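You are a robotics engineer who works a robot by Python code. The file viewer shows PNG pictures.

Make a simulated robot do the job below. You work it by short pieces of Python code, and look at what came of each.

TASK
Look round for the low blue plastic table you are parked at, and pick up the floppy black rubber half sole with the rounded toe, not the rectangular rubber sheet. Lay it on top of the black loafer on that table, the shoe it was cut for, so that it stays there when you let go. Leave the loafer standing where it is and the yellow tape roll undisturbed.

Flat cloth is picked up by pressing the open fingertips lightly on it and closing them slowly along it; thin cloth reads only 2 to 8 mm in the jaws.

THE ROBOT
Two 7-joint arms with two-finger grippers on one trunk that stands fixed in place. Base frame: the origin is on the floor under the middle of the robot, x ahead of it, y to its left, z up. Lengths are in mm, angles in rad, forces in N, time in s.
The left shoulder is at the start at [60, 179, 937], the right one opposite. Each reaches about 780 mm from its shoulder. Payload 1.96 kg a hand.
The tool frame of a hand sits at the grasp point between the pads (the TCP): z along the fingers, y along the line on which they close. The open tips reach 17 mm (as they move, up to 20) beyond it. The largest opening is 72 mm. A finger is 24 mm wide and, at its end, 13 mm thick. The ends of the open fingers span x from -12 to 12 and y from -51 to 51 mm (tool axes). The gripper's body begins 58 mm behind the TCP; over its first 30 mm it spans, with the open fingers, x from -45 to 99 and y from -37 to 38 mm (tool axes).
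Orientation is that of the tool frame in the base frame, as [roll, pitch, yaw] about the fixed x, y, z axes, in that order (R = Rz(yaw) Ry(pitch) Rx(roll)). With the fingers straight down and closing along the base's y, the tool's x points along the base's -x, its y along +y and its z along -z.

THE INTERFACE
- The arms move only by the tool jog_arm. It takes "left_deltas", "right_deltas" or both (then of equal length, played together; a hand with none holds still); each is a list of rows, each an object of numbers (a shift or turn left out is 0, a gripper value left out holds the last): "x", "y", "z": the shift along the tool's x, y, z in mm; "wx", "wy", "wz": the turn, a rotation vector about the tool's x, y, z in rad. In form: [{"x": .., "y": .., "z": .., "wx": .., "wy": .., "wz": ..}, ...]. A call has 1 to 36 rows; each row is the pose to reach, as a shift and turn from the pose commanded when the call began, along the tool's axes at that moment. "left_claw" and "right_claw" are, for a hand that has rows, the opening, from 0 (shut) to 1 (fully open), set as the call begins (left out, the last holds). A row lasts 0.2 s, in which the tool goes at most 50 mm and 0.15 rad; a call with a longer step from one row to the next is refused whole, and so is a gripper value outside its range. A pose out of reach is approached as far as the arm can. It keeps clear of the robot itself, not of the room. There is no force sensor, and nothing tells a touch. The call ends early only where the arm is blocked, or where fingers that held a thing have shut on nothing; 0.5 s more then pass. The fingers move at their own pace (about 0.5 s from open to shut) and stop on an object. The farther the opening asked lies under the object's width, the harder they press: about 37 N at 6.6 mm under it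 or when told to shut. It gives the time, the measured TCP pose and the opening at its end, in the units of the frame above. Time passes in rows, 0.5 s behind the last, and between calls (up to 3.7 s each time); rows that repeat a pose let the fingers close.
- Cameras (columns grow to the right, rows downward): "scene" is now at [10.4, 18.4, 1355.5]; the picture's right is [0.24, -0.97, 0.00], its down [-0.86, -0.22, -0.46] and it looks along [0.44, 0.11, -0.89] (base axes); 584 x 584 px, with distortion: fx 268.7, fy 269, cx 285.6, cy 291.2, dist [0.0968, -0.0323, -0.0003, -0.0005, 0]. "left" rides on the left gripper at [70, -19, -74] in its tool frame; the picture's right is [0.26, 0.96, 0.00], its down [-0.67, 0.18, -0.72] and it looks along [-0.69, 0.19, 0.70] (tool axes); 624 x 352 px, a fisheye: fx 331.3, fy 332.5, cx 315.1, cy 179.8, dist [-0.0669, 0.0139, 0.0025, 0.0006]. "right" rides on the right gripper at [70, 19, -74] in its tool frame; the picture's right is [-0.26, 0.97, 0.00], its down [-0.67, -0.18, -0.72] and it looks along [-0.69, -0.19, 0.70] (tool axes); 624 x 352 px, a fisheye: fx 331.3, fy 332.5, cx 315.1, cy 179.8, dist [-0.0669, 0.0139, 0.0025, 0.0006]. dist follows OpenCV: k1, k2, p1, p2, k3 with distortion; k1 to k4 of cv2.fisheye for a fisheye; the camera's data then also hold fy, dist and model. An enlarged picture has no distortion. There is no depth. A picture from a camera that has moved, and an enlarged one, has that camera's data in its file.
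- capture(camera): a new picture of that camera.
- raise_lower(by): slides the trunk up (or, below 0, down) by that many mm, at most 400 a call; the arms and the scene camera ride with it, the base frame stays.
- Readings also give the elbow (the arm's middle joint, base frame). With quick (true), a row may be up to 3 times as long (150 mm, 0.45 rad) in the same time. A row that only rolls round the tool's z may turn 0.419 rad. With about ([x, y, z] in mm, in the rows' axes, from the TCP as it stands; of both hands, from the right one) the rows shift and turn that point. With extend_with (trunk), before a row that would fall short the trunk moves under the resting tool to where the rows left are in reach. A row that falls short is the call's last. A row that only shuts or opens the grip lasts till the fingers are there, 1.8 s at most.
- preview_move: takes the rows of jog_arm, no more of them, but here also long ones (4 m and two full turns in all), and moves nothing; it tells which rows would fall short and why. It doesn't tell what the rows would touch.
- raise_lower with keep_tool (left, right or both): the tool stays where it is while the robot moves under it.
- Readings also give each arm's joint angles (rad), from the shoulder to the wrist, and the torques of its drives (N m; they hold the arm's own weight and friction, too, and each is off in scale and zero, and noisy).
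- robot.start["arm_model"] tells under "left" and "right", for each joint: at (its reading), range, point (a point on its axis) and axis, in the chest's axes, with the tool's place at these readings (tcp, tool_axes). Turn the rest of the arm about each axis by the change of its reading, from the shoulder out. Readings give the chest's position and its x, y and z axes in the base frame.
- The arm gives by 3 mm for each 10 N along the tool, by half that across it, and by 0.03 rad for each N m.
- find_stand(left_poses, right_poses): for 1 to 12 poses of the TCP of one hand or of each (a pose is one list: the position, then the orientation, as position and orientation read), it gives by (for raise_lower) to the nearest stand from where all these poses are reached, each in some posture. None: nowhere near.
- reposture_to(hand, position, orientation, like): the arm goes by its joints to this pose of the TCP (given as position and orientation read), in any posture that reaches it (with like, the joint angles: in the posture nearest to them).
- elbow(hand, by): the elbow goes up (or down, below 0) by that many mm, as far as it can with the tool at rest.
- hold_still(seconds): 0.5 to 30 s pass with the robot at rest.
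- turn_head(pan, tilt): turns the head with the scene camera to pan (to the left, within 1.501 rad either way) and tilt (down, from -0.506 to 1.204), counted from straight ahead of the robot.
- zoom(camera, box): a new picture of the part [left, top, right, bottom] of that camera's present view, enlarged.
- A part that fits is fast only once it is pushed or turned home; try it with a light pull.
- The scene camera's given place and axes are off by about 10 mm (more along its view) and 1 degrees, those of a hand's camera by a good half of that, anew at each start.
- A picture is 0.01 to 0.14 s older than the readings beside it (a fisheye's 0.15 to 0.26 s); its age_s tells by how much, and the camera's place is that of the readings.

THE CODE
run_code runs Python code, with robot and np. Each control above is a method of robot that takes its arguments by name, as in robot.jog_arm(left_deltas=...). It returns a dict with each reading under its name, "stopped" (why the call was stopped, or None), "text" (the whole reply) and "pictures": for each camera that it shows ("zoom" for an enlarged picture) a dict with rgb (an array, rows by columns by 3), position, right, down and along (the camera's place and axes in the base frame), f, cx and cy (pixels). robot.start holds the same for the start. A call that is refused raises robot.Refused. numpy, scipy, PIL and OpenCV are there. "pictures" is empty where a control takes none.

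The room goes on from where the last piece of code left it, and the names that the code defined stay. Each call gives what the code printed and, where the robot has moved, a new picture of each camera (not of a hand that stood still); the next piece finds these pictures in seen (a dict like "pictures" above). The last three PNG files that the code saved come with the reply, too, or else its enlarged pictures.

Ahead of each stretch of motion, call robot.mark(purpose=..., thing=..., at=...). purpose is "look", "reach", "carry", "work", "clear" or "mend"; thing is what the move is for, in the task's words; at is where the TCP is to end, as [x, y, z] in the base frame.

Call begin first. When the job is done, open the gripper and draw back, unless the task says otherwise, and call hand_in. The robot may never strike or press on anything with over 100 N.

Request:
begin()

```text
The code runs in /workdir/runs/start0.
time_s: 0.0
left_position: [324.9, 316.2, 731.5]
left_orientation: [3.141, -0.002, 3.14]
left_grip_width: 72.0
left_joint angles: [0.499, 0.335, 0.021, 2.321, -0.014, 0.485, -0.466]
left_joint torques: [-0.59, -9.57, 0.25, -4.24, 0.07, -0.12, -0.01]
left_elbow: [165.9, 236.9, 1181.9]
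right_position: [431.1, 26.1, 820.1]
right_orientation: [3.141, -0.003, -3.139]
right_grip_width: 71.8
right_joint angles: [-0.475, 0.45, 0.035, 1.749, -0.019, 0.942, 0.518]
right_joint torques: [0.07, -15.6, -0.01, -5.0, 0.03, 0.02, 0.12]
right_elbow: [192.7, -108.6, 1165.7]
trunk travel left (down, up): [-482.0, 508.0]
chest position: [2.0, 2.0, 936.7]
chest axes: [[1.0, 0.0004, -0.0015], [-0.0004, 1.0, -0.0009], [0.0015, 0.001, 1.0]]
head pan, tilt: [0.244, 1.094]
at 0 s; pictures: scene, right, left
```

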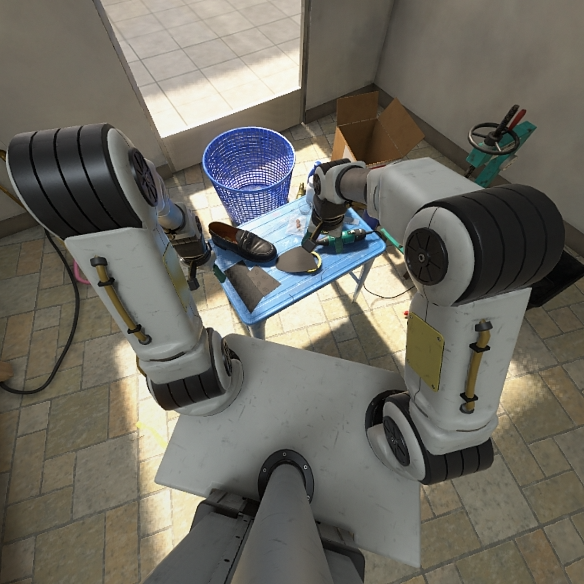

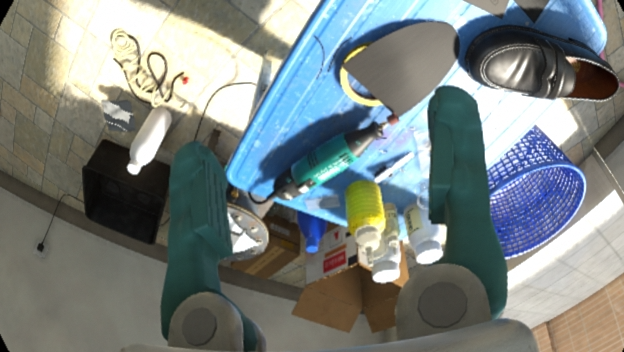

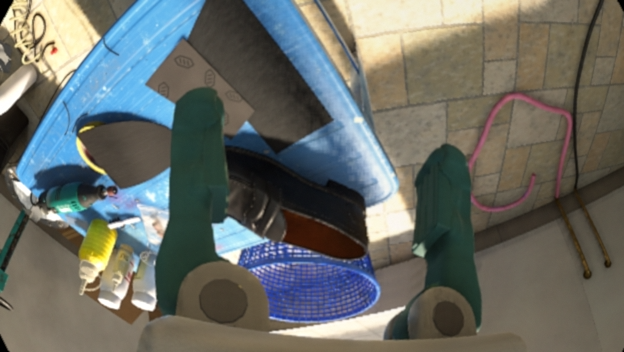

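```python
from PIL import Image
import cv2
S=robot.start
print(S.keys())
for k,v in S['pictures'].items():
    print(k,{a:(b if a!='rgb' else b.shape) for a,b in v.items()})
print(S['arm_model'])
z1=robot.zoom(camera='scene',box=[195,180,395,380])
z2=robot.zoom(camera='scene',box=[240,210,340,310])
z3=robot.zoom(camera='right',box=[320,0,624,171])
for z in (z1,z2,z3):
    print({a:(b if a!='rgb' else b.shape) for a,b in z['pictures']['zoom'].items()})
```

```text
dict_keys(['stopped', 'text', 'time_s', 'left_position', 'left_orientation', 'left_grip_width', 'left_joint angles', 'left_joint torques', 'left_elbow', 'right_position', 'right_orientation', 'right_grip_width', 'right_joint angles', 'right_joint torques', 'right_elbow', 'trunk travel left (down, up)', 'chest position', 'chest axes', 'head pan, tilt', 'pictures', 'arm_model'])
scene {'position': array([  10.4,   18.4, 1355.5]), 'right': array([ 2.43e-01, -9.70e-01,  6.00e-04]), 'down': array([-0.8623, -0.2162, -0.4579]), 'along': array([ 0.4443,  0.1108, -0.889 ]), 'f': 268.7, 'cx': 285.6, 'cy': 291.2, 'fy': 269.0, 'dist': array([ 0.0968, -0.0323, -0.0003, -0.0005,  0.    ]), 'model': 'radial', 'age_s': 0.038, 'rgb': (584, 584, 3)}
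right {'position': array([361.9,  46.5, 894.9]), 'right': array([ 0.2604,  0.9656, -0.0019]), 'down': array([ 0.675 , -0.1806,  0.7154]), 'along': array([ 0.6904, -0.1875, -0.6988]), 'f': 331.3, 'cx': 315.1, 'cy': 179.8, 'fy': 332.5, 'dist': array([-0.0669,  0.0139,  0.0025,  0.0006]), 'model': 'fisheye', 'age_s': 0.221, 'rgb': (352, 624, 3)}
left {'position': array([254.8, 298.4, 806.9]), 'right': array([-2.639e-01,  9.645e-01,  2.000e-04]), 'down': array([0.6752, 0.1846, 0.7142]), 'along': array([ 0.6888,  0.1886, -0.6999]), 'f': 331.3, 'cx': 315.1, 'cy': 179.8, 'fy': 332.5, 'dist': array([-0.0669,  0.0139,  0.0025,  0.0006]), 'model': 'fisheye', 'age_s': 0.178, 'rgb': (352, 624, 3)}
{'left': {'at': [0.49951, 0.33441, 0.02129, 2.32129, -0.01449, 0.48555, -0.46618], 'range': [[-2.25147, 2.25147], [-0.31416, 2.70526], [-2.56563, 2.56563], [0.03491, 2.56563], [-2.86234, 2.86234], [-2.00713, 0.95993], [-3.00197, 3.00197]], 'point': [[58.7, 177.8, -99.3], [58.6, 177.7, 0.7], [81.8, 190.3, 77.2], [165.0, 234.9, 244.5], [234.0, 270.2, 172.2], [323.1, 315.1, -15.9], [323.2, 315.1, -85.9]], 'axis': [[-0.0015, -0.0009, 1.0], [-0.4791, 0.8778, 0.0001], [-0.2867, -0.1564, -0.9452], [-0.4613, 0.8872, -0.0068], [-0.4186, -0.2108, 0.8834], [-0.4499, 0.8931, 0.0], [-0.002, -0.001, 1.0]], 'slides': [False, False, False, False, False, False, False], 'tcp': [323.4, 315.2, -203.9], 'tool_axes': [[-1.0, -0.0005, -0.002], [-0.0005, 1.0, 0.001], [0.002, 0.001, -1.0]]}, 'right': {'at': [-0.47543, 0.4496, 0.03491, 1.74865, -0.01902, 0.94318, 0.51766], 'range': [[-2.25147, 2.25147], [-0.31416, 2.70526], [-2.56563, 2.56563], [0.03491, 2.56563], [-2.86234, 2.86234], [-2.00713, 0.95993], [-3.00197, 3.00197]], 'point': [[58.7, -179.3, -99.7], [58.6, -179.4, 0.3], [89.8, -163.4, 73.3], [189.6, -110.7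, 228.7], [278.1, -61.0, 198.1], [428.1, 24.4, 73.4], [428.2, 24.5, 3.4]], 'axis': [[0.0015, 0.0009, -1.0], [-0.4577, 0.8891, 0.0002], [0.385, 0.198, 0.9014], [-0.4853, 0.8742, 0.0153], [0.7045, 0.4013, -0.5854], [-0.4951, 0.8688, -0.0001], [0.002, 0.001, -1.0]], 'slides': [False, False, False, False, False, False, False], 'tcp': [428.5, 24.6, -114.6], 'tool_axes': [[-1.0, -0.0003, -0.002], [-0.0003, 1.0, 0.001], [0.002, 0.001, -1.0]]}}
{'position': array([  10.4,   18.4, 1355.5]), 'right': array([ 2.43e-01, -9.70e-01,  6.00e-04]), 'down': array([-0.8623, -0.2162, -0.4579]), 'along': array([ 0.4443,  0.1108, -0.889 ]), 'f': 794.9, 'cx': 264.9, 'cy': 323.7, 'age_s': 0.038, 'rgb': (584, 584, 3)}
{'position': array([  10.4,   18.4, 1355.5]), 'right': array([ 2.43e-01, -9.70e-01,  6.00e-04]), 'down': array([-0.8623, -0.2162, -0.4579]), 'along': array([ 0.4443,  0.1108, -0.889 ]), 'f': 1574.9, 'cx': 266.3, 'cy': 472.4, 'age_s': 0.038, 'rgb': (584, 584, 3)}
{'position': array([361.9,  46.5, 894.9]), 'right': array([ 0.2604,  0.9656, -0.0019]), 'down': array([ 0.675 , -0.1806,  0.7154]), 'along': array([ 0.6904, -0.1875, -0.6988]), 'f': 293.0, 'cx': -4.5, 'cy': 628.1, 'age_s': 0.221, 'rgb': (624, 624, 3)}
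at 0 s; pictures: 002_zoom.png, 003_zoom.png, 004_zoom.png
```

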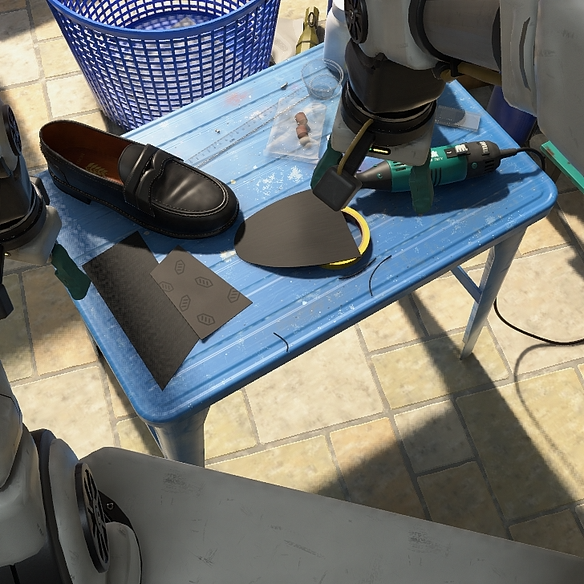

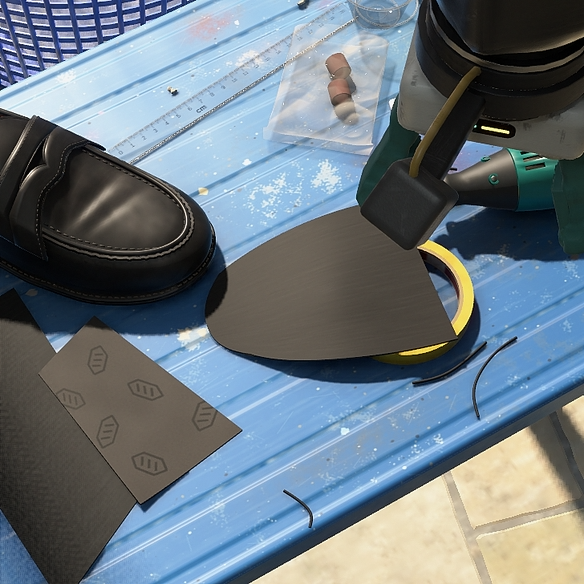

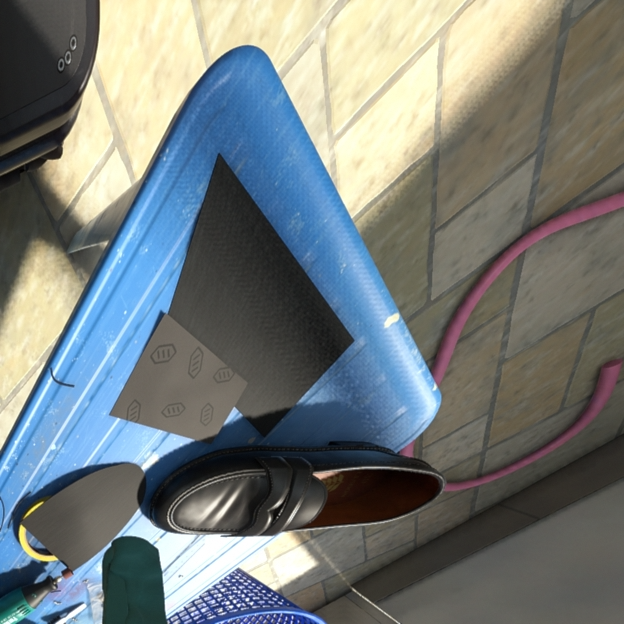

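```python
def ray(p,u,v):
    u=float(u);v=float(v)
    if 'dist' in p and p.get('model') in('radial','fisheye'):
        K=np.array([[p['f'],0,p['cx']],[0,p['fy'],p['cy']],[0,0,1.]])
        pt=np.array([[[u,v]]],float)
        if p['model']=='fisheye':
            xd=(u-p['cx'])/p['f']; yd=(v-p['cy'])/p['fy']; td=np.hypot(xd,yd); k=p['dist']; t=td
            for i in range(30):
                t=td/(1+k[0]*t**2+k[1]*t**4+k[2]*t**6+k[3]*t**8)
            s=np.sin(t)/max(td,1e-9)
            d=p['right']*xd*s+p['down']*yd*s+p['along']*np.cos(t)
            return np.array(p['position'],float),d/np.linalg.norm(d)
        x,y=cv2.undistortPoints(pt,K,np.array(p['dist']))[0,0]
    else:
        x=(u-p['cx'])/p['f'];y=(v-p['cy'])/p.get('fy',p['f'])
    d=p['right']*x+p['down']*y+p['along']
    return np.array(p['position'],float),d/np.linalg.norm(d)
def proj(p,P):
    P=np.asarray(P,float)-p['position']
    x,y,z=P@p['right'],P@p['down'],P@p['along']
    if p.get('model')=='fisheye':
        r=np.hypot(x,y);t=np.arctan2(r,z);k=p['dist']
        td=t*(1+k[0]*t**2+k[1]*t**4+k[2]*t**6+k[3]*t**8)
        return np.array([p['cx']+p['f']*td*x/r,p['cy']+p['fy']*td*y/r])
    x/=z;y/=z
    if p.get('model')=='radial':
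        k1,k2,p1,p2,k3=p['dist'];r2=x*x+y*y;c=1+k1*r2+k2*r2**2+k3*r2**3
        x,y=x*c+2*p1*x*y+p2*(r2+2*x*x),y*c+p1*(r2+2*y*y)+2*p2*x*y
    return np.array([p['cx']+p['f']*x,p['cy']+p.get('fy',p['f'])*y])
def tri(obs):
    A=np.zeros((3,3));b=np.zeros(3);rs=[]
    for p,u,v in obs:
        o,d=ray(p,u,v);M=np.eye(3)-np.outer(d,d);A+=M;b+=M@o;rs.append((o,M))
    X=np.linalg.solve(A,b)
    return X.round(1),[round(float(np.linalg.norm(M@(X-o))),1) for o,M in rs]
def onz(p,u,v,z):
    o,d=ray(p,u,v);return (o+d*(z-o[2])/d[2]).round(1)
sc=S['pictures']['scene'];rc=S['pictures']['right'];lc=S['pictures']['left']
Z1=z1['pictures']['zoom'];Z2=z2['pictures']['zoom'];Z3=z3['pictures']['zoom']
Z4=robot.zoom(camera='right',box=[330,10,470,130])['pictures']['zoom']
Z5=robot.zoom(camera='left',box=[60,90,190,220])['pictures']['zoom']
Z6=robot.zoom(camera='left',box=[200,100,400,300])['pictures']['zoom']
for z in (Z4,Z5,Z6):
    print({a:(b if a!='rgb' else b.shape) for a,b in z.items()})
```

```text
{'position': array([361.9,  46.5, 894.9]), 'right': array([ 0.2604,  0.9656, -0.0019]), 'down': array([ 0.675 , -0.1806,  0.7154]), 'along': array([ 0.6904, -0.1875, -0.6988]), 'f': 1157.1, 'cx': -52.9, 'cy': 769.1, 'age_s': 0.221, 'rgb': (624, 624, 3)}
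{'position': array([254.8, 298.4, 806.9]), 'right': array([-2.639e-01,  9.645e-01,  2.000e-04]), 'down': array([0.6752, 0.1846, 0.7142]), 'along': array([ 0.6888,  0.1886, -0.6999]), 'f': 928.0, 'cx': 996.5, 'cy': 411.1, 'age_s': 0.178, 'rgb': (624, 624, 3)}
{'position': array([254.8, 298.4, 806.9]), 'right': array([-2.639e-01,  9.645e-01,  2.000e-04]), 'down': array([0.6752, 0.1846, 0.7142]), 'along': array([ 0.6888,  0.1886, -0.6999]), 'f': 937.4, 'cx': 362.9, 'cy': 244.2, 'age_s': 0.178, 'rgb': (624, 624, 3)}
at 0 s; pictures: 005_zoom.png, 006_zoom.png, 007_zoom.png
```

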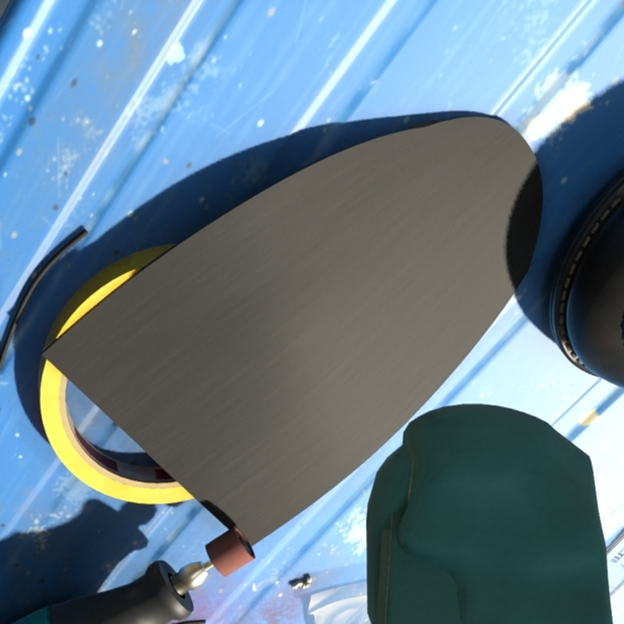

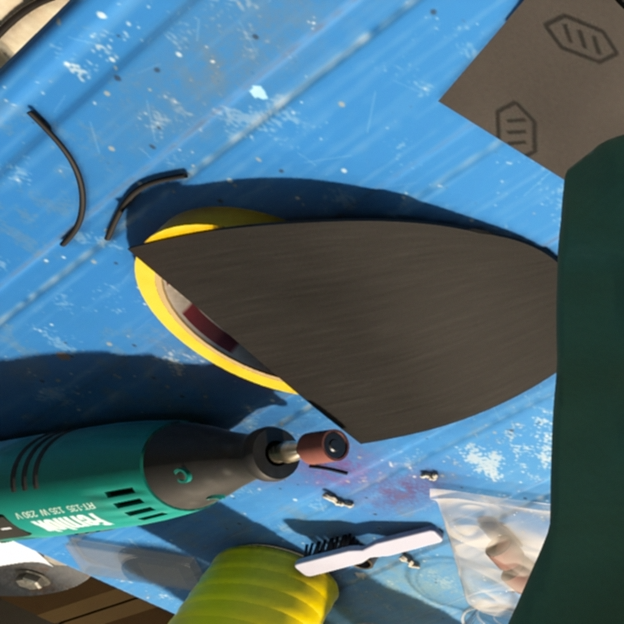

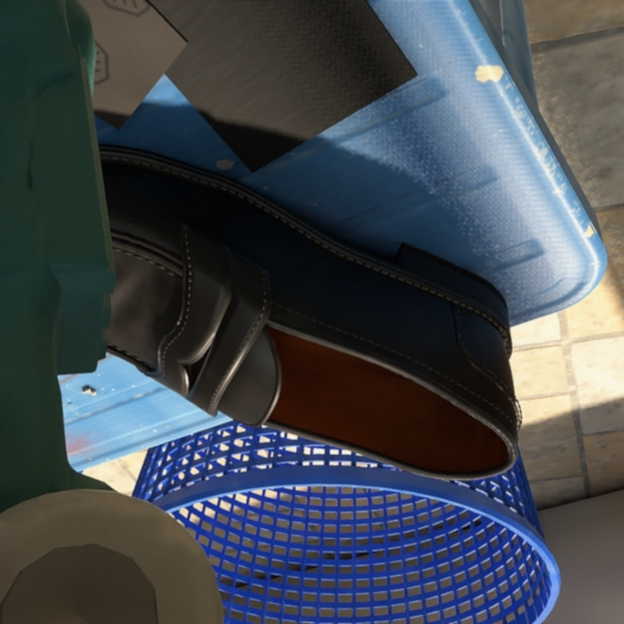

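```python
F={'A':[(Z2,458,340),(Z4,43,353),(Z5,130,250)],
'B':[(Z4,252,545),(Z5,360,443)],
'sp1':[(Z2,242,431),(Z3,110,413),(Z5,440,100)],
'sp2':[(Z2,141,504),(Z3,163,311)],
'rs1':[(Z1,163,391),(Z3,219,153)],
'rs2':[(Z1,82,265),(Z3,355,340),(Z6,417,74)],
'rs3':[(Z1,138,231),(Z3,264,437),(Z6,251,172)],
'spot':[(Z2,345,431),(Z4,176,52),(Z5,259,92)],
'strip':[(Z2,413,385),(Z4,85,230),(Z5,186,174)],
'chip':[(Z3,391,320),(Z6,488,73)],
}
for k,o in F.items():
    print(k,tri(o), tri(o[1:]) if len(o)==3 else '')
```

```text
A (array([552. ,  29.2, 509.1]), [1.8, 0.7, 1.2]) (array([551.1,  29.2, 508.7]), [0.3, 0.3])
B (array([650. ,  92.8, 509.2]), [1.1, 1.1]) 
sp1 (array([459.5, 149.1, 499.3]), [3.8, 2.4, 1.6]) (array([457.7, 150.6, 499.6]), [0.1, 0.1])
sp2 (array([389.6, 189.1, 519.8]), [0.1, 0.1]) 
rs1 (array([319.3, 216.4, 515.3]), [1.8, 1.8]) 
rs2 (array([459. , 372.4, 502.6]), [5.4, 1.8, 3.9]) (array([459. , 376.6, 499.9]), [0.3, 0.3])
rs3 (array([527.9, 320.4, 499.4]), [4.1, 2.1, 2.2]) (array([527.4, 322.7, 499.2]), [0.2, 0.2])
spot (array([476.6,  86.1, 495.4]), [3.4, 1.7, 1.9]) (array([475. ,  86.8, 494.8]), [0.3, 0.3])
strip (array([520.1,  50.7, 495.7]), [2.4, 0.9, 1.6]) (array([519.1,  50.8, 495.1]), [0.4, 0.4])
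chip (array([452.9, 404.4, 496.6]), [0.0, 0.0])
at 0 s; pictures: none, as the robot has not moved
```

```python
def projN(p,P):
    P=P-p['position']
    x,y,z=P@p['right'],P@p['down'],P@p['along']
    if p.get('model')=='fisheye':
        r=np.hypot(x,y);t=np.arctan2(r,z);k=p['dist']
        td=t*(1+k[0]*t**2+k[1]*t**4+k[2]*t**6+k[3]*t**8)
        return p['cx']+p['f']*td*x/r,p['cy']+p['fy']*td*y/r
    x=x/z;y=y/z
    if p.get('model')=='radial':
        k1,k2,p1,p2,k3=p['dist'];r2=x*x+y*y;c=1+k1*r2+k2*r2**2+k3*r2**3
        x,y=x*c+2*p1*x*y+p2*(r2+2*x*x),y*c+p1*(r2+2*y*y)+2*p2*x*y
    return p['cx']+p['f']*x,p['cy']+p.get('fy',p['f'])*y
def ortho(p,z,xr,yr,s,name=None,grid=20,gam=1.0):
    xs=np.arange(xr[1],xr[0],-1/s);ys=np.arange(yr[1],yr[0],-1/s)
    X,Y=np.meshgrid(xs,ys,indexing='ij')
    u,v=projN(p,np.stack([X,Y,np.full_like(X,z)],-1))
    im=cv2.remap(np.ascontiguousarray(p['rgb']).astype(np.uint8),u.astype(np.float32),v.astype(np.float32),cv2.INTER_CUBIC)
    im=(255*(im/255.)**gam).astype(np.uint8)
    ov=im.copy()
    for x in range(int(np.ceil(xr[0]/grid))*grid,xr[1],grid):
        r=int((xr[1]-x)*s);cv2.line(ov,(0,r),(im.shape[1],r),(255,255,255),1)
    for y in range(int(np.ceil(yr[0]/grid))*grid,yr[1],grid):
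        c=int((yr[1]-y)*s);cv2.line(ov,(c,0),(c,im.shape[0]),(255,255,255),1)
    im=cv2.addWeighted(im,.8,ov,.2,0)
    for x in range(int(np.ceil(xr[0]/grid))*grid,xr[1],grid):
        cv2.putText(im,str(x),(0,int((xr[1]-x)*s)),0,.35,(255,0,0),1)
    for y in range(int(np.ceil(yr[0]/grid))*grid,yr[1],grid):
        cv2.putText(im,str(y),(int((yr[1]-y)*s),10),0,.35,(255,0,0),1)
    if name: Image.fromarray(im).save(name)
    return im
ortho(Z1,496,(280,860),(-220,480),1.4,'o1.png',50)
ortho(rc,496,(280,860),(-220,480),1.4,'o2.png',50)
ortho(Z4,505,(460,720),(-40,240),3,'o3.png',20)
```

```text
at 0 s; pictures: o1.png, o2.png, o3.png
```

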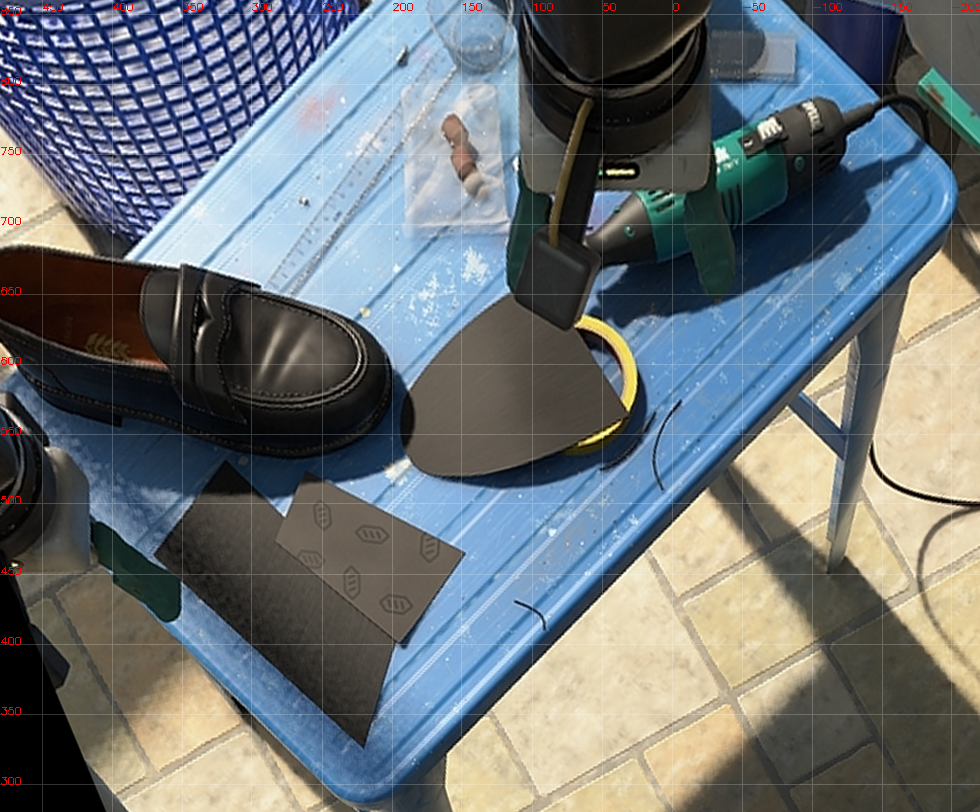

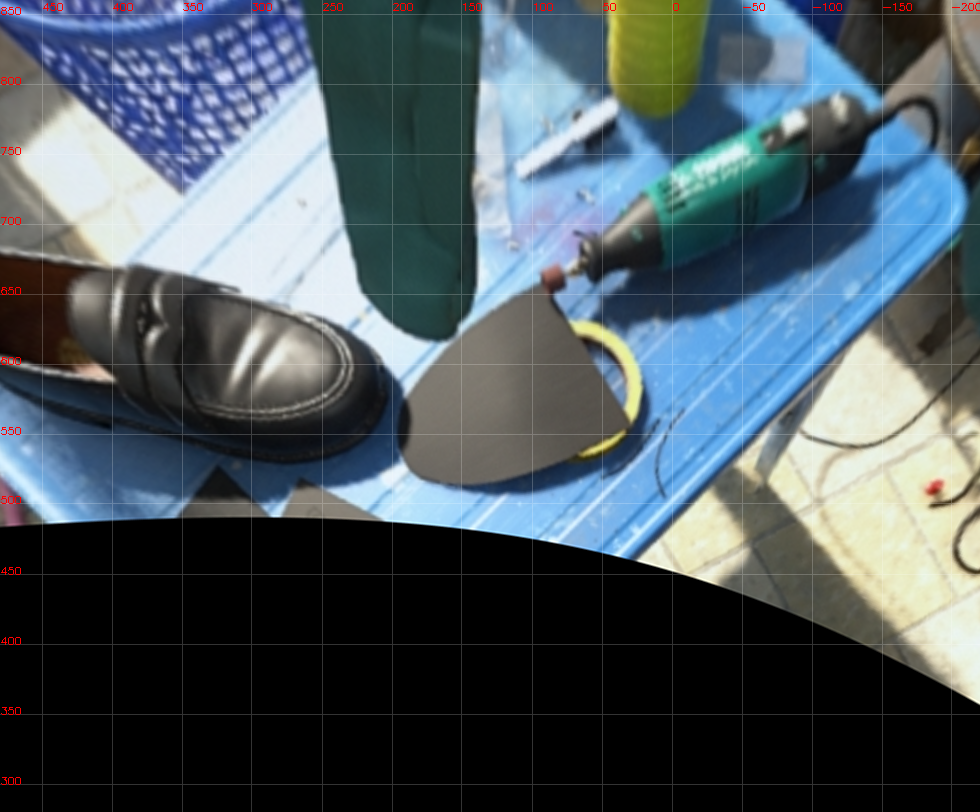

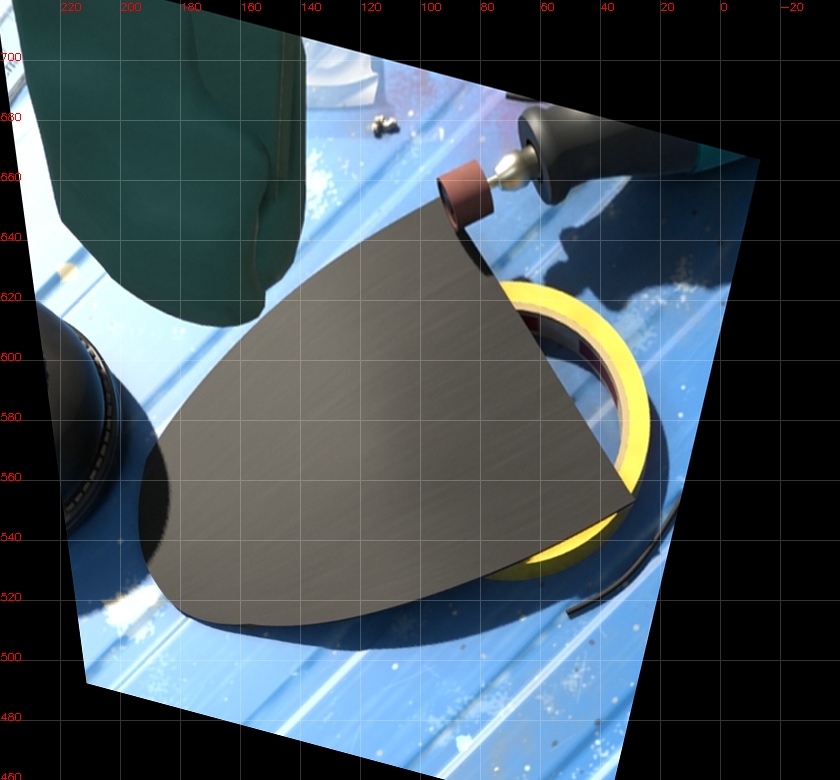

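```python
Z7=robot.zoom(camera='scene',box=[200,200,285,285])['pictures']['zoom']
Z8=robot.zoom(camera='right',box=[460,20,590,110])['pictures']['zoom']
def save(p,name,gam=1.0,scale=1):
    im=(255*(np.asarray(p['rgb'])/255.)**gam).astype(np.uint8)
    if scale!=1: im=cv2.resize(im,None,fx=scale,fy=scale,interpolation=cv2.INTER_CUBIC)
    Image.fromarray(im).save(name)
save(Z7,'a.png',.6);save(Z8,'b.png',.6);save(Z6,'c.png',.6)
```

```text
at 0 s; pictures: a.png, b.png, c.png
```

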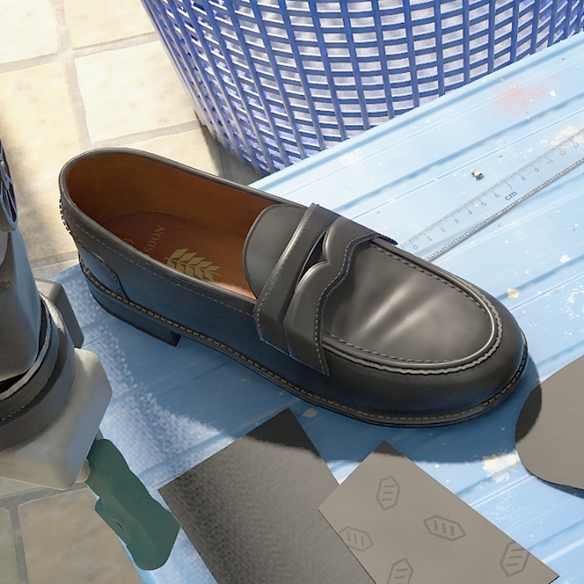

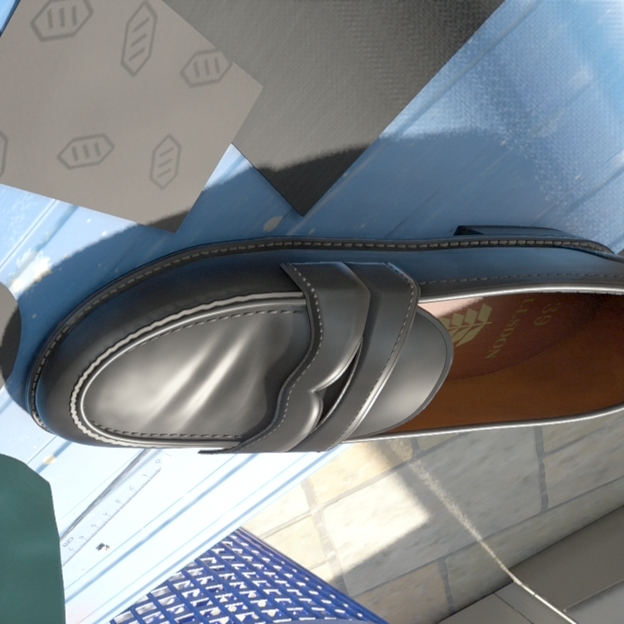

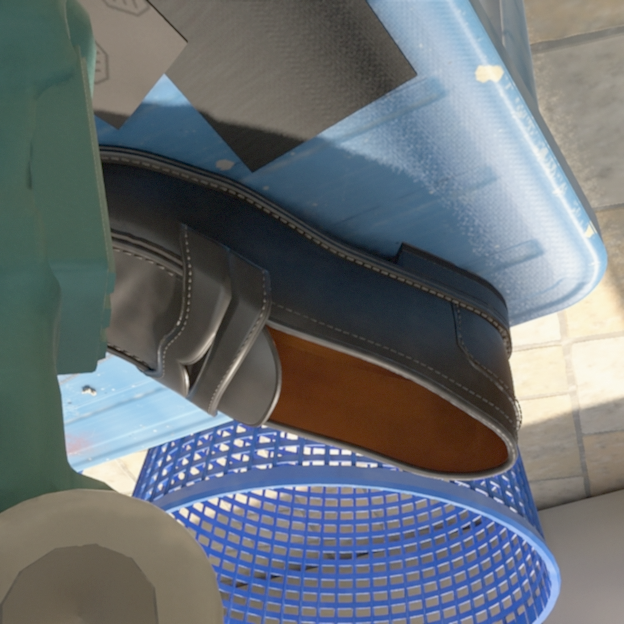

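```python
G={'notch':[(Z7,328,262),(Z8,312,391),(Z6,181,363)],
'strap_near_front':[(Z7,329,376),(Z8,281,264),(Z6,181,223)],
'heelblock':[(Z7,176,346),(Z8,458,226),(Z6,402,243)],
'strap_far_front':[(Z7,397,243),(Z8,200,452)],
'tongue_tip':[(Z7,247,240),(Z8,447,375),(Z6,281,385)],
'apron_tip':[(Z7,500,335),(Z8,78,412)],
'toe_welt':[(Z7,526,358),(Z8,32,400)],
'heeltop':[(Z7,61,178),(Z3,445,483),(Z6,516,455)],
'sp3':[(Z7,384,441),(Z8,174,233),(Z6,118,128)],
'sp4':[(Z7,318,508),(Z8,263,87),(Z6,187,42)],
'rs3':[(Z7,289,407),(Z8,303,216),(Z6,251,172)],
'screw':[(Z7,478,176),(Z8,103,546),(Z6,89,389)],
'dot':[(Z7,310,413),(Z8,273,224),(Z6,225,164)],
}
for k,o in G.items():
    print(k,tri(o), tri(o[1:]) if len(o)==3 else '')
from scipy.spatial.transform import Rotation as Rot
def Rdown(xdeg):
    a=np.radians(xdeg);x=np.array([np.cos(a),np.sin(a),0]);z=np.array([0,0,-1.]);return np.stack([x,np.cross(z,x),z],1)
def rpy(R): return list(Rot.from_matrix(R).as_euler('xyz'))
for poses in ([[554,135,512]+rpy(Rdown(123))],[[554,135,512]+rpy(Rdown(123)),[554,135,640]+rpy(Rdown(123)),[590,310,640]+rpy(Rdown(80)),[590,310,585]+rpy(Rdown(80))]):
    print(robot.find_stand(left_poses=poses)['text'])
```

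```text
notch (array([582.9, 306.6, 564.7]), [3.1, 1.5, 1.7]) (array([583. , 308.3, 564.8]), [0.1, 0.1])
strap_near_front (array([533.4, 295.4, 532. ]), [3.9, 2.1, 2.0]) (array([532.9, 297.4, 532.2]), [0.1, 0.1])
heelblock (array([552. , 395.7, 499.9]), [4.3, 1.5, 3.0]) (array([552.8, 399. , 498.3]), [0.1, 0.1])
strap_far_front (array([617.5, 277.3, 546.6]), [0.1, 0.1]) 
tongue_tip (array([579.2, 349.9, 575. ]), [4.1, 5.4, 3.7]) (array([580.1, 352.7, 574.4]), [4.1, 4.1])
apron_tip (array([569. , 205.6, 554.4]), [2.3, 2.3]) 
toe_welt (array([572. , 192.9, 531. ]), [0.5, 0.5]) 
heeltop (array([586.8, 455.8, 582.5]), [4.4, 1.2, 3.6]) (array([587.9, 460. , 580.5]), [1.1, 1.1])
sp3 (array([520.5, 263.4, 497.7]), [3.2, 2.0, 1.5]) (array([519.4, 264.9, 498.2]), [0.5, 0.5])
sp4 (array([468.7, 285. , 501.3]), [4.2, 2.2, 2.3]) (array([467.5, 287.1, 501. ]), [0.4, 0.4])
rs3 (array([528. , 320.7, 499.8]), [3.8, 2.0, 2.1]) (array([527.3, 322.7, 499.6]), [0.4, 0.4])
screw (array([714.9, 263.6, 495.8]), [2.2, 1.7, 0.8]) (array([714. , 264.6, 496.5]), [0.7, 0.7])
dot (array([528.8, 309.3, 497.1]), [3.8, 2.2, 2.0]) (array([528.1, 311.3, 497.2]), [0.6, 0.6])
by: -200.0
by: -100.0
at 0 s; pictures: scene
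```

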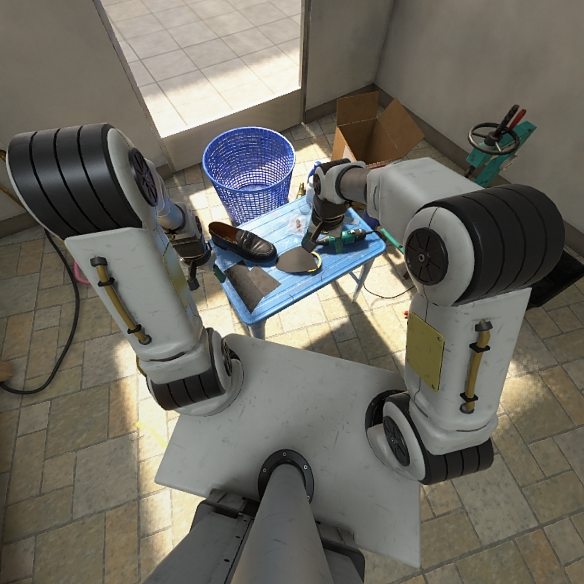

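```python
from scipy.optimize import least_squares
AM=S['arm_model'];CP=np.array(S['chest position']);CA=np.array(S['chest axes']).T
def fk(h,q,dz=0):
    m=AM[h];R=np.eye(3);t=np.zeros(3);pts=[]
    for i in range(7):
        p=np.array(m['point'][i]);a=np.array(m['axis'][i]);a/=np.linalg.norm(a)
        pts.append(R@p+t)
        Ri=Rot.from_rotvec(a*(q[i]-m['at'][i])).as_matrix()
        t=R@(p-Ri@p)+t;R=R@Ri
    P=R@np.array(m['tcp'])+t;RT=R@np.array(m['tool_axes']).T
    o=CP+[0,0,dz]
    return CA@P+o,CA@RT,[CA@p+o for p in pts]
def ik(h,P,R,dz,q0=None):
    m=AM[h];rg=np.array(m['range']);q0=np.array(m['at'] if q0 is None else q0)
    def f(q):
        p,r,_=fk(h,q,dz)
        return np.r_[p-P,300*Rot.from_matrix(r@R.T).as_rotvec(),0.3*(q-q0)]
    s=least_squares(f,np.clip(q0,rg[:,0]+1e-3,rg[:,1]-1e-3),bounds=(rg[:,0],rg[:,1]))
    return s.x,np.linalg.norm(s.fun[:6])
for dz in (0,-50,-100,-150,-200):
    print('dz',dz)
    for P,a in (([554,135,510],123),([554,135,640],123),([585,300,650],90),([585,300,590],90),([585,380,600],90)):
        q,e=ik('left',np.array(P),Rdown(a),dz)
        print('  ',P,q.round(2),round(e,1),fk('left',q,dz)[2][3].round())
```

```text
dz 0
   [554, 135, 510] [-0.02  1.51  0.13  0.95 -0.21  0.69 -0.81] 0.0 [332. 170. 918.]
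   [554, 135, 640] [ 0.02  1.1   0.18  1.29 -0.23  0.77 -0.78] 0.0 [ 316.  180. 1030.]
   [585, 300, 650] [ 0.35  1.24  0.24  0.98 -0.28  0.95 -1.67] 0.0 [314. 262. 993.]
   [585, 300, 590] [ 0.32  1.42  0.22  0.84 -0.27  0.91 -1.69] 0.0 [321. 259. 944.]
   [585, 380, 600] [ 0.36  1.46  0.    0.7  -0.    0.96 -1.94] 8.7 [315. 277. 933.]
dz -50
   [554, 135, 510] [-0.    1.34  0.15  1.13 -0.22  0.7  -0.79] 0.0 [331. 174. 917.]
   [554, 135, 640] [ 0.04  0.97  0.2   1.35 -0.22  0.84 -0.78] 0.0 [ 303.  183. 1011.]
   [585, 300, 650] [ 0.23  1.08  0.    1.09 -0.    0.96 -1.8 ] 5.3 [308. 237. 984.]
   [585, 300, 590] [ 0.34  1.27  0.24  0.96 -0.28  0.94 -1.67] 0.0 [315. 262. 936.]
   [585, 380, 600] [ 0.36  1.28  0.    0.87 -0.    0.96 -1.94] 11.1 [312. 276. 930.]
dz -100
   [554, 135, 510] [ 0.01  1.18  0.16  1.24 -0.23  0.73 -0.78] 0.0 [323. 178. 908.]
   [554, 135, 640] [ 0.05  0.86  0.22  1.37 -0.2   0.93 -0.78] 0.0 [287. 185. 988.]
   [585, 300, 650] [ 0.23  0.93  0.    1.2  -0.    0.96 -1.8 ] 17.6 [292. 233. 971.]
   [585, 300, 590] [ 0.23  1.11  0.    1.06 -0.    0.96 -1.8 ] 3.2 [311. 237. 926.]
   [585, 380, 600] [ 0.36  1.13  0.    1.01 -0.    0.96 -1.94] 18.3 [302. 272. 922.]
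dz -150
   [554, 135, 510] [ 0.03  1.05  0.18  1.32 -0.22  0.8  -0.78] 0.0 [311. 181. 893.]
   [554, 135, 640] [-0.09  0.72  0.    1.43 -0.    0.96 -0.9 ] 11.0 [264. 161. 967.]
   [585, 300, 650] [ 0.23  0.8   0.    1.29 -0.    0.96 -1.8 ] 33.3 [272. 228. 951.]
   [585, 300, 590] [ 0.23  0.96  0.    1.18 -0.    0.96 -1.8 ] 14.8 [295. 234. 914.]
   [585, 380, 600] [ 0.36  0.98  0.    1.12 -0.    0.96 -1.94] 29.5 [288. 267. 908.]
dz -200
   [554, 135, 510] [ 0.05  0.92  0.2   1.36 -0.21  0.88 -0.78] 0.0 [296. 184. 873.]
   [554, 135, 640] [-0.09  0.59  0.    1.5  -0.    0.96 -0.9 ] 31.0 [240. 164. 941.]
   [585, 300, 650] [ 0.23  0.67  0.    1.37 -0.    0.96 -1.8 ] 51.7 [251. 223. 926.]
   [585, 300, 590] [ 0.23  0.82  0.    1.28 -0.    0.96 -1.8 ] 29.9 [276. 229. 896.]
   [585, 380, 600] [ 0.36  0.85  0.    1.21 -0.    0.96 -1.94] 44.1 [271. 260. 889.]
at 0 s; pictures: none, as the robot has not moved
```

```python
A=np.array([551.1,29.2,508.7]);B=np.array([650,92.8,509.2]);M=(A+B)/2
et=(B-A);et[2]=0;et/=np.linalg.norm(et);es=np.array([-et[1],et[0],0])
def st(P): return np.array([(P-M)@es,(P-M)@et,P[2]]).round(1)
near=[(100,306),(175,245),(250,197),(330,157),(420,127),(480,117),(520,135),(541,180)]
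far=[(535,250),(512,297),(470,355),(420,412),(370,457),(310,503)]
for u,v in near+far:
    P=onz(Z4,u,v,505)
    for i in range(3):
        s=st(P)[0];P=onz(Z4,u,v,np.interp(s,[60,140],[509,498]))
    print(P,st(P))
rim=[(42,375),(42,420),(60,463),(95,492),(150,503),(188,499),(75,320),(120,277)]
R_=np.array([onz(Z4,u,v,507) for u,v in rim])
s=least_squares(lambda c:np.hypot(R_[:,0]-c[0],R_[:,1]-c[1])-c[2],[580,70,47]);print(s.x,s.fun.round(1),st(np.r_[s.x[:2],507]))
print(np.degrees(np.arctan2(es[1],es[0])))
cmd={'P':np.array(S['left_position'],float),'R':Rot.from_euler('xyz',S['left_orientation']).as_matrix()}
def rows_for(poses):
    out=[]
    for P,R in poses:
        d=cmd['R'].T@(np.array(P)-cmd['P']);w=Rot.from_matrix(cmd['R'].T@R).as_rotvec()
        out.append(dict(x=float(d[0]),y=float(d[1]),z=float(d[2]),wx=float(w[0]),wy=float(w[1]),wz=float(w[2])))
    return out
def line(P1,R1,n,P0=None,R0=None,ease=True):
    P0=cmd['P'] if P0 is None else np.array(P0,float);R0=cmd['R'] if R0 is None else R0
    w=Rot.from_matrix(R0.T@R1).as_rotvec();o=[]
    for i in range(1,n+1):
        t=i/n
        if ease:t=t*t*(3-2*t)
        o.append((P0+(np.array(P1)-P0)*t,R0@Rot.from_rotvec(w*t).as_matrix()))
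    return o
def go(poses,claw=None):
    kw=dict(left_deltas=rows_for(poses))
    if claw is not None: kw['left_claw']=claw
    r=robot.jog_arm(**kw)
    cmd['P'],cmd['R']=np.array(poses[-1][0],float),poses[-1][1]
    print('stopped',r['stopped'],'t',r['time_s'],'cmd',cmd['P'].round(1),'pos',r['left_position'],r['left_orientation'],'w',r['left_grip_width'],'tq',r['left_joint torques'])
    return r
Pg=M+es*88;print(Pg)
hov=line([Pg[0],Pg[1],575],Rdown(122.7),12)
print(robot.preview_move(left_deltas=rows_for(hov+line([Pg[0],Pg[1],508],Rdown(122.7),3,*hov[-1])))['text'])
```

```text
[540.   51.3 509. ] [ 24.6 -56.2 509. ]
[526.3  78.4 509. ] [ 54.8 -53.  509. ]
[518.7 103.5 506.2] [ 80.  -45.9 506.2]
[514.4 129.3 503. ] [104.  -35.5 503. ]
[514.1 157.3 499.7] [127.8 -20.6 499.7]
[516.6 175.7 498. ] [141.9  -8.6 498. ]
[525.3 188.1 498. ] [147.6   5.5 498. ]
[541.1 195.7 498. ] [145.5  22.9 498. ]
[563.6 195.5 498.9] [133.1  41.7 498.9]
[577.4 188.6 500.8] [119.8  49.5 500.8]
[593.9 174.9 503.6] [ 99.4  56.  503.6]
[610.  157.3 506.8] [ 75.9  60.  506.8]
[622.9 139.1 509. ] [ 53.6  61.  509. ]
[637.4 116.6 509. ] [ 26.8  61.1 509. ]
[578.89503152  69.58771206  46.08595223] [ 0.2 -0.2  0.4  0.5 -0.4 -0.1 -1.4  1. ] [ 18.9 -13.6 507. ]
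122.7440094778916
[552.951985   135.01641012 508.95      ]
every row is in reach
at 0 s; pictures: scene
```

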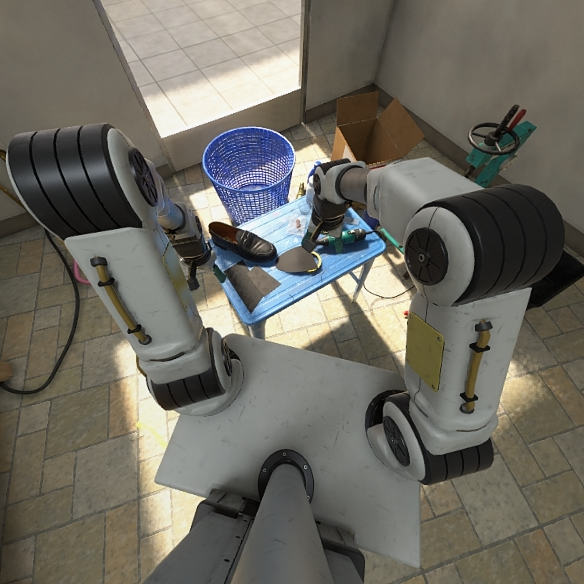

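```python
Pg=M+es*88+et*7.5;print(Pg)
Rg=Rdown(117)
robot.mark(purpose='reach',thing='black rubber half sole',at=[float(Pg[0]),float(Pg[1]),514.])
r=go(line([Pg[0],Pg[1],560],Rg,13))
H1=robot.capture(camera='left')['pictures']['left']
H1z=robot.zoom(camera='left',box=[150,0,500,230])['pictures']['zoom']
R1z=robot.zoom(camera='right',box=[330,10,500,150])['pictures']['zoom']
```

```text
[559.26020177 139.07305913 508.95      ]
stopped None t 3.6 cmd [559.3 139.1 560. ] pos [559.1, 138.4, 562.2] [3.136, 0.0, 2.046] w 72.0 tq [-0.63, -18.1, 1.86, -4.69, 0.1, -0.09, 0.0]
at 4 s; pictures: scene, left, 017_zoom.png, 018_zoom.png
```

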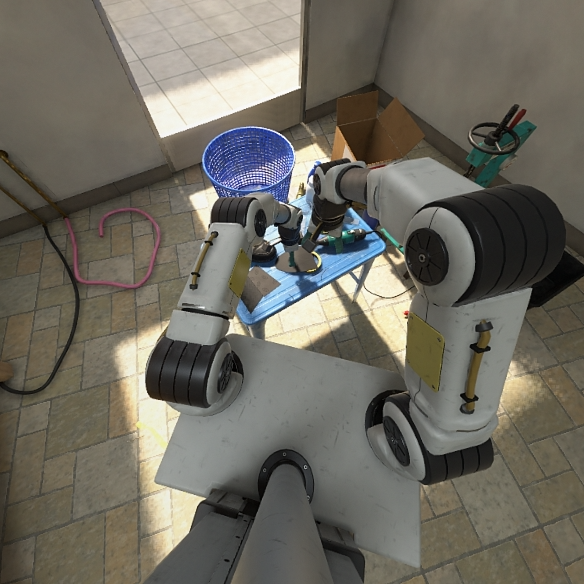

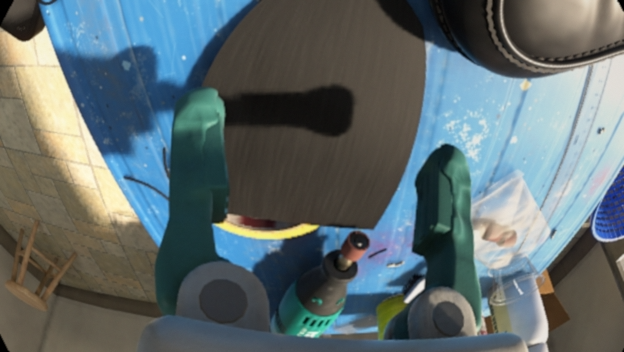

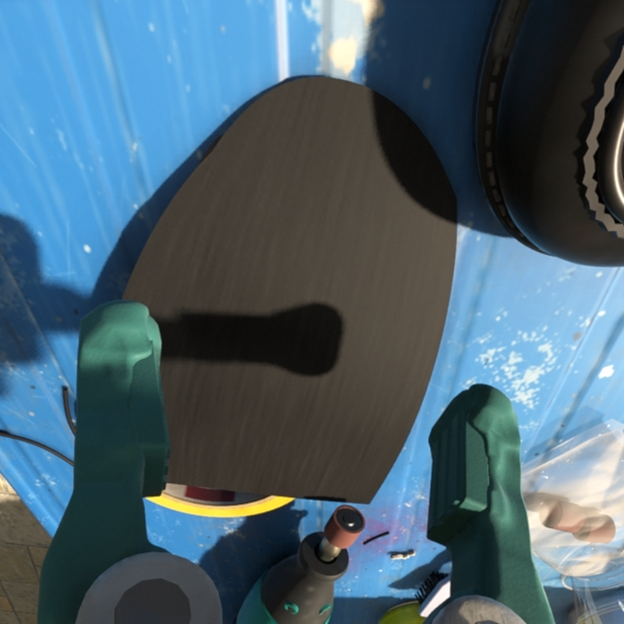

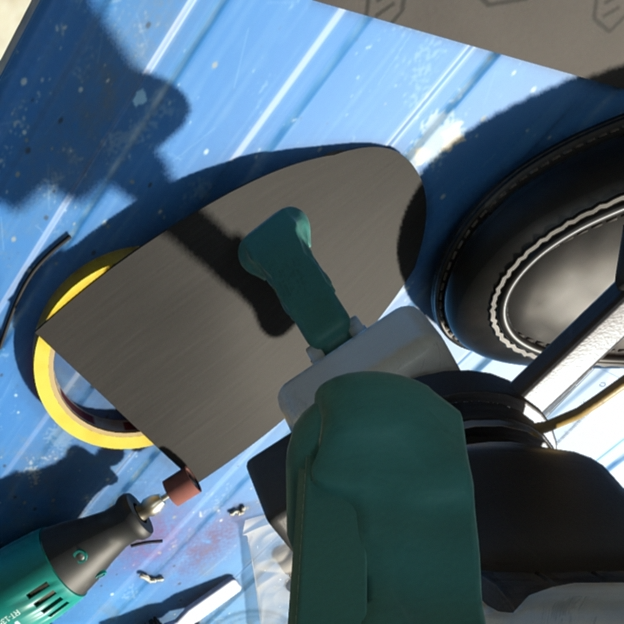

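```python
for k,o in {'B':[(H1z,370,503),(Z4,252,545),(Z5,360,443)],'screw':[(H1z,402,554),(R1z,237,510),(Z5,429,476)],
 's1':[(H1z,364,542),(R1z,133,543),(Z5,310,466)],'s2':[(H1z,388,533),(R1z,162,541),(Z5,347,472)],
 'strip':[(H1z,65,387),(Z4,85,230),(Z5,186,174)],'drum':[(H1z,350,520),(Z5,336,446)]}.items():
    print(k,tri(o),tri([o[0],o[-1]]))
def draw_fingers(im,P,R,xr,yr,s,w=36):
    for sg in(1,-1):
        c=[P+R@np.array([a,sg*b,0]) for a,b in((-12,w),(12,w),(12,w+13),(-12,w+13))]
        cv2.polylines(im,[np.array([[(yr[1]-p[1])*s,(xr[1]-p[0])*s] for p in c],np.int32)],True,(0,255,0),1)
    cv2.circle(im,(int((yr[1]-69.6)*s),int((xr[1]-578.9)*s)),int(46*s),(255,255,0),1)
    return im
xr,yr=(460,700),(0,260)
a=draw_fingers(ortho(H1z,497,xr,yr,3,None,20,.7),Pg,Rg,xr,yr,3);Image.fromarray(a).save('o1.png')
a=draw_fingers(ortho(Z4,497,xr,yr,3,None,20),Pg,Rg,xr,yr,3);Image.fromarray(a).save('o2.png')
a=draw_fingers(ortho(Z5,497,xr,yr,3,None,20,.7),Pg,Rg,xr,yr,3);Image.fromarray(a).save('o3.png')
```

```text
B (array([650.7,  93.2, 511. ]), [3.7, 0.8, 3.0]) (array([679.3,  76. , 488.6]), [2.6, 2.6])
screw (array([655.2, 112.1, 530.2]), [15.4, 4.7, 18.4]) (array([499.9, 195.8, 635.8]), [5.6, 5.6])
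s1 (array([690.7,  56.7, 499.2]), [4.0, 1.9, 2.2]) (array([700.4,  51.3, 493.4]), [3.0, 3.0])
s2 (array([693.3,  72.4, 498.7]), [4.4, 1.4, 3.2]) (array([695.6,  71.6, 497.8]), [3.8, 3.8])
strip (array([520.2,  50.1, 495.4]), [2.3, 1.2, 1.4]) (array([521.8,  47.1, 492.7]), [1.4, 1.4])
drum (array([650.1,  83.2, 515.6]), [3.1, 3.1]) (array([650.1,  83.2, 515.6]), [3.1, 3.1])
at 4 s; pictures: o1.png, o2.png, o3.png
```

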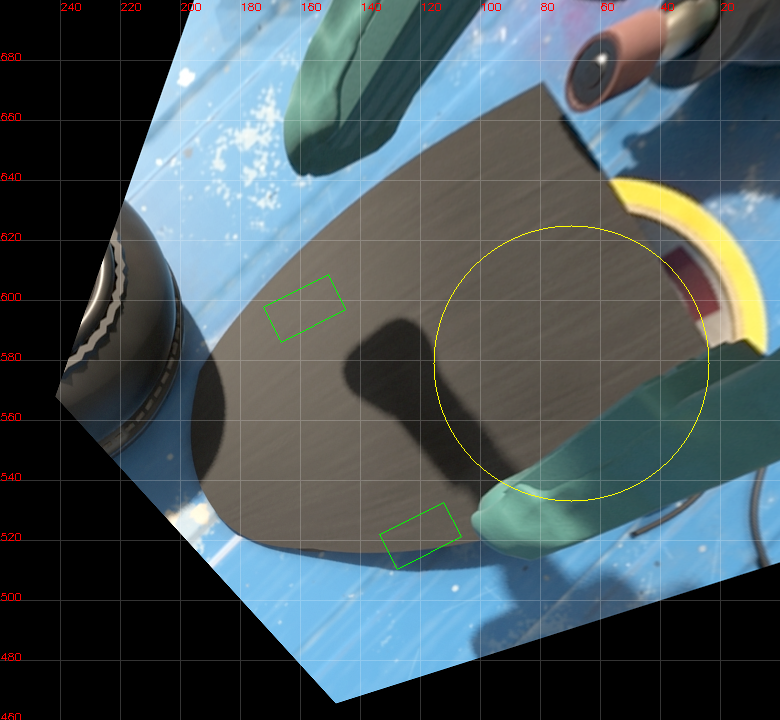

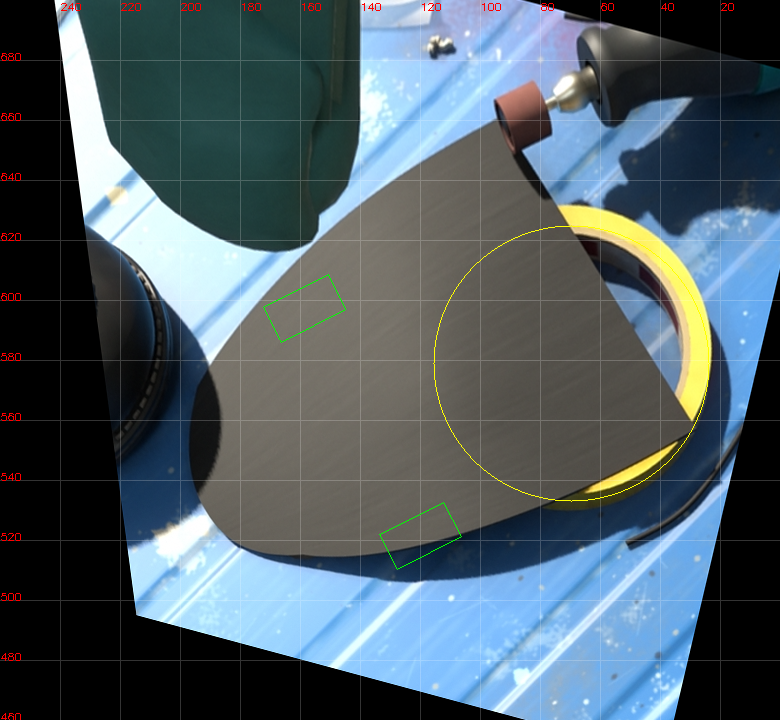

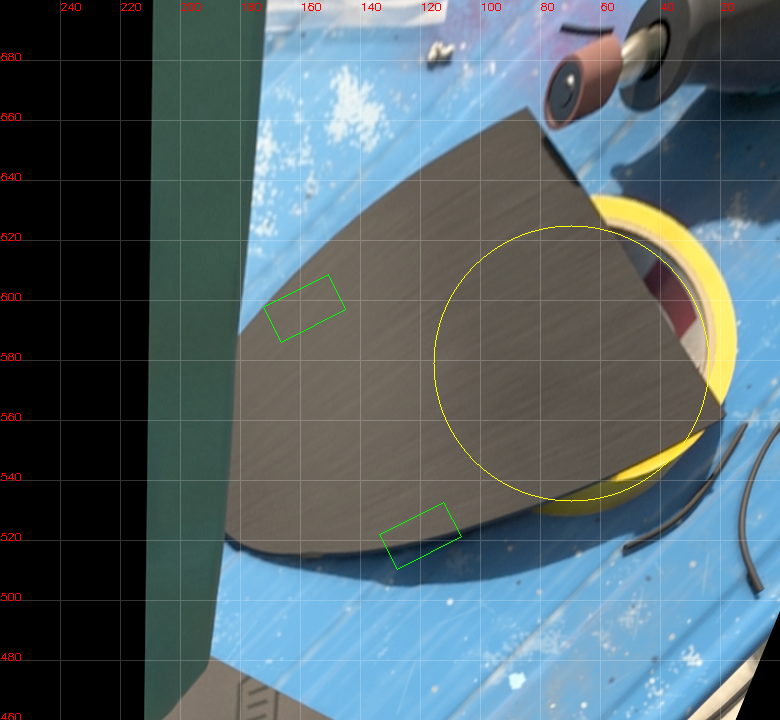

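```python
Pg=M+es*93+et*11.5;print(Pg)
p1=line([Pg[0],Pg[1],530],Rg,3,ease=False)
p2=[(np.array([Pg[0],Pg[1],z]),Rg) for z in (523,518,515,513.5,513)]
r=go(p1+p2)
H2z=robot.zoom(camera='left',box=[150,0,500,230])['pictures']['zoom']
R2z=robot.zoom(camera='right',box=[330,10,470,130])['pictures']['zoom']
S2z=robot.zoom(camera='scene',box=[240,210,340,310])['pictures']['zoom']
```

```text
[559.92015138 145.44208311 508.95      ]
stopped None t 5.3 cmd [559.9 145.4 513. ] pos [560.2, 147.2, 518.2] [3.14, 0.003, 2.045] w 72.0 tq [-0.77, -11.52, 1.06, -3.42, 0.01, -0.83, -0.01]
at 5 s; pictures: scene, left, 021_zoom.png, 022_zoom.png, 023_zoom.png
```

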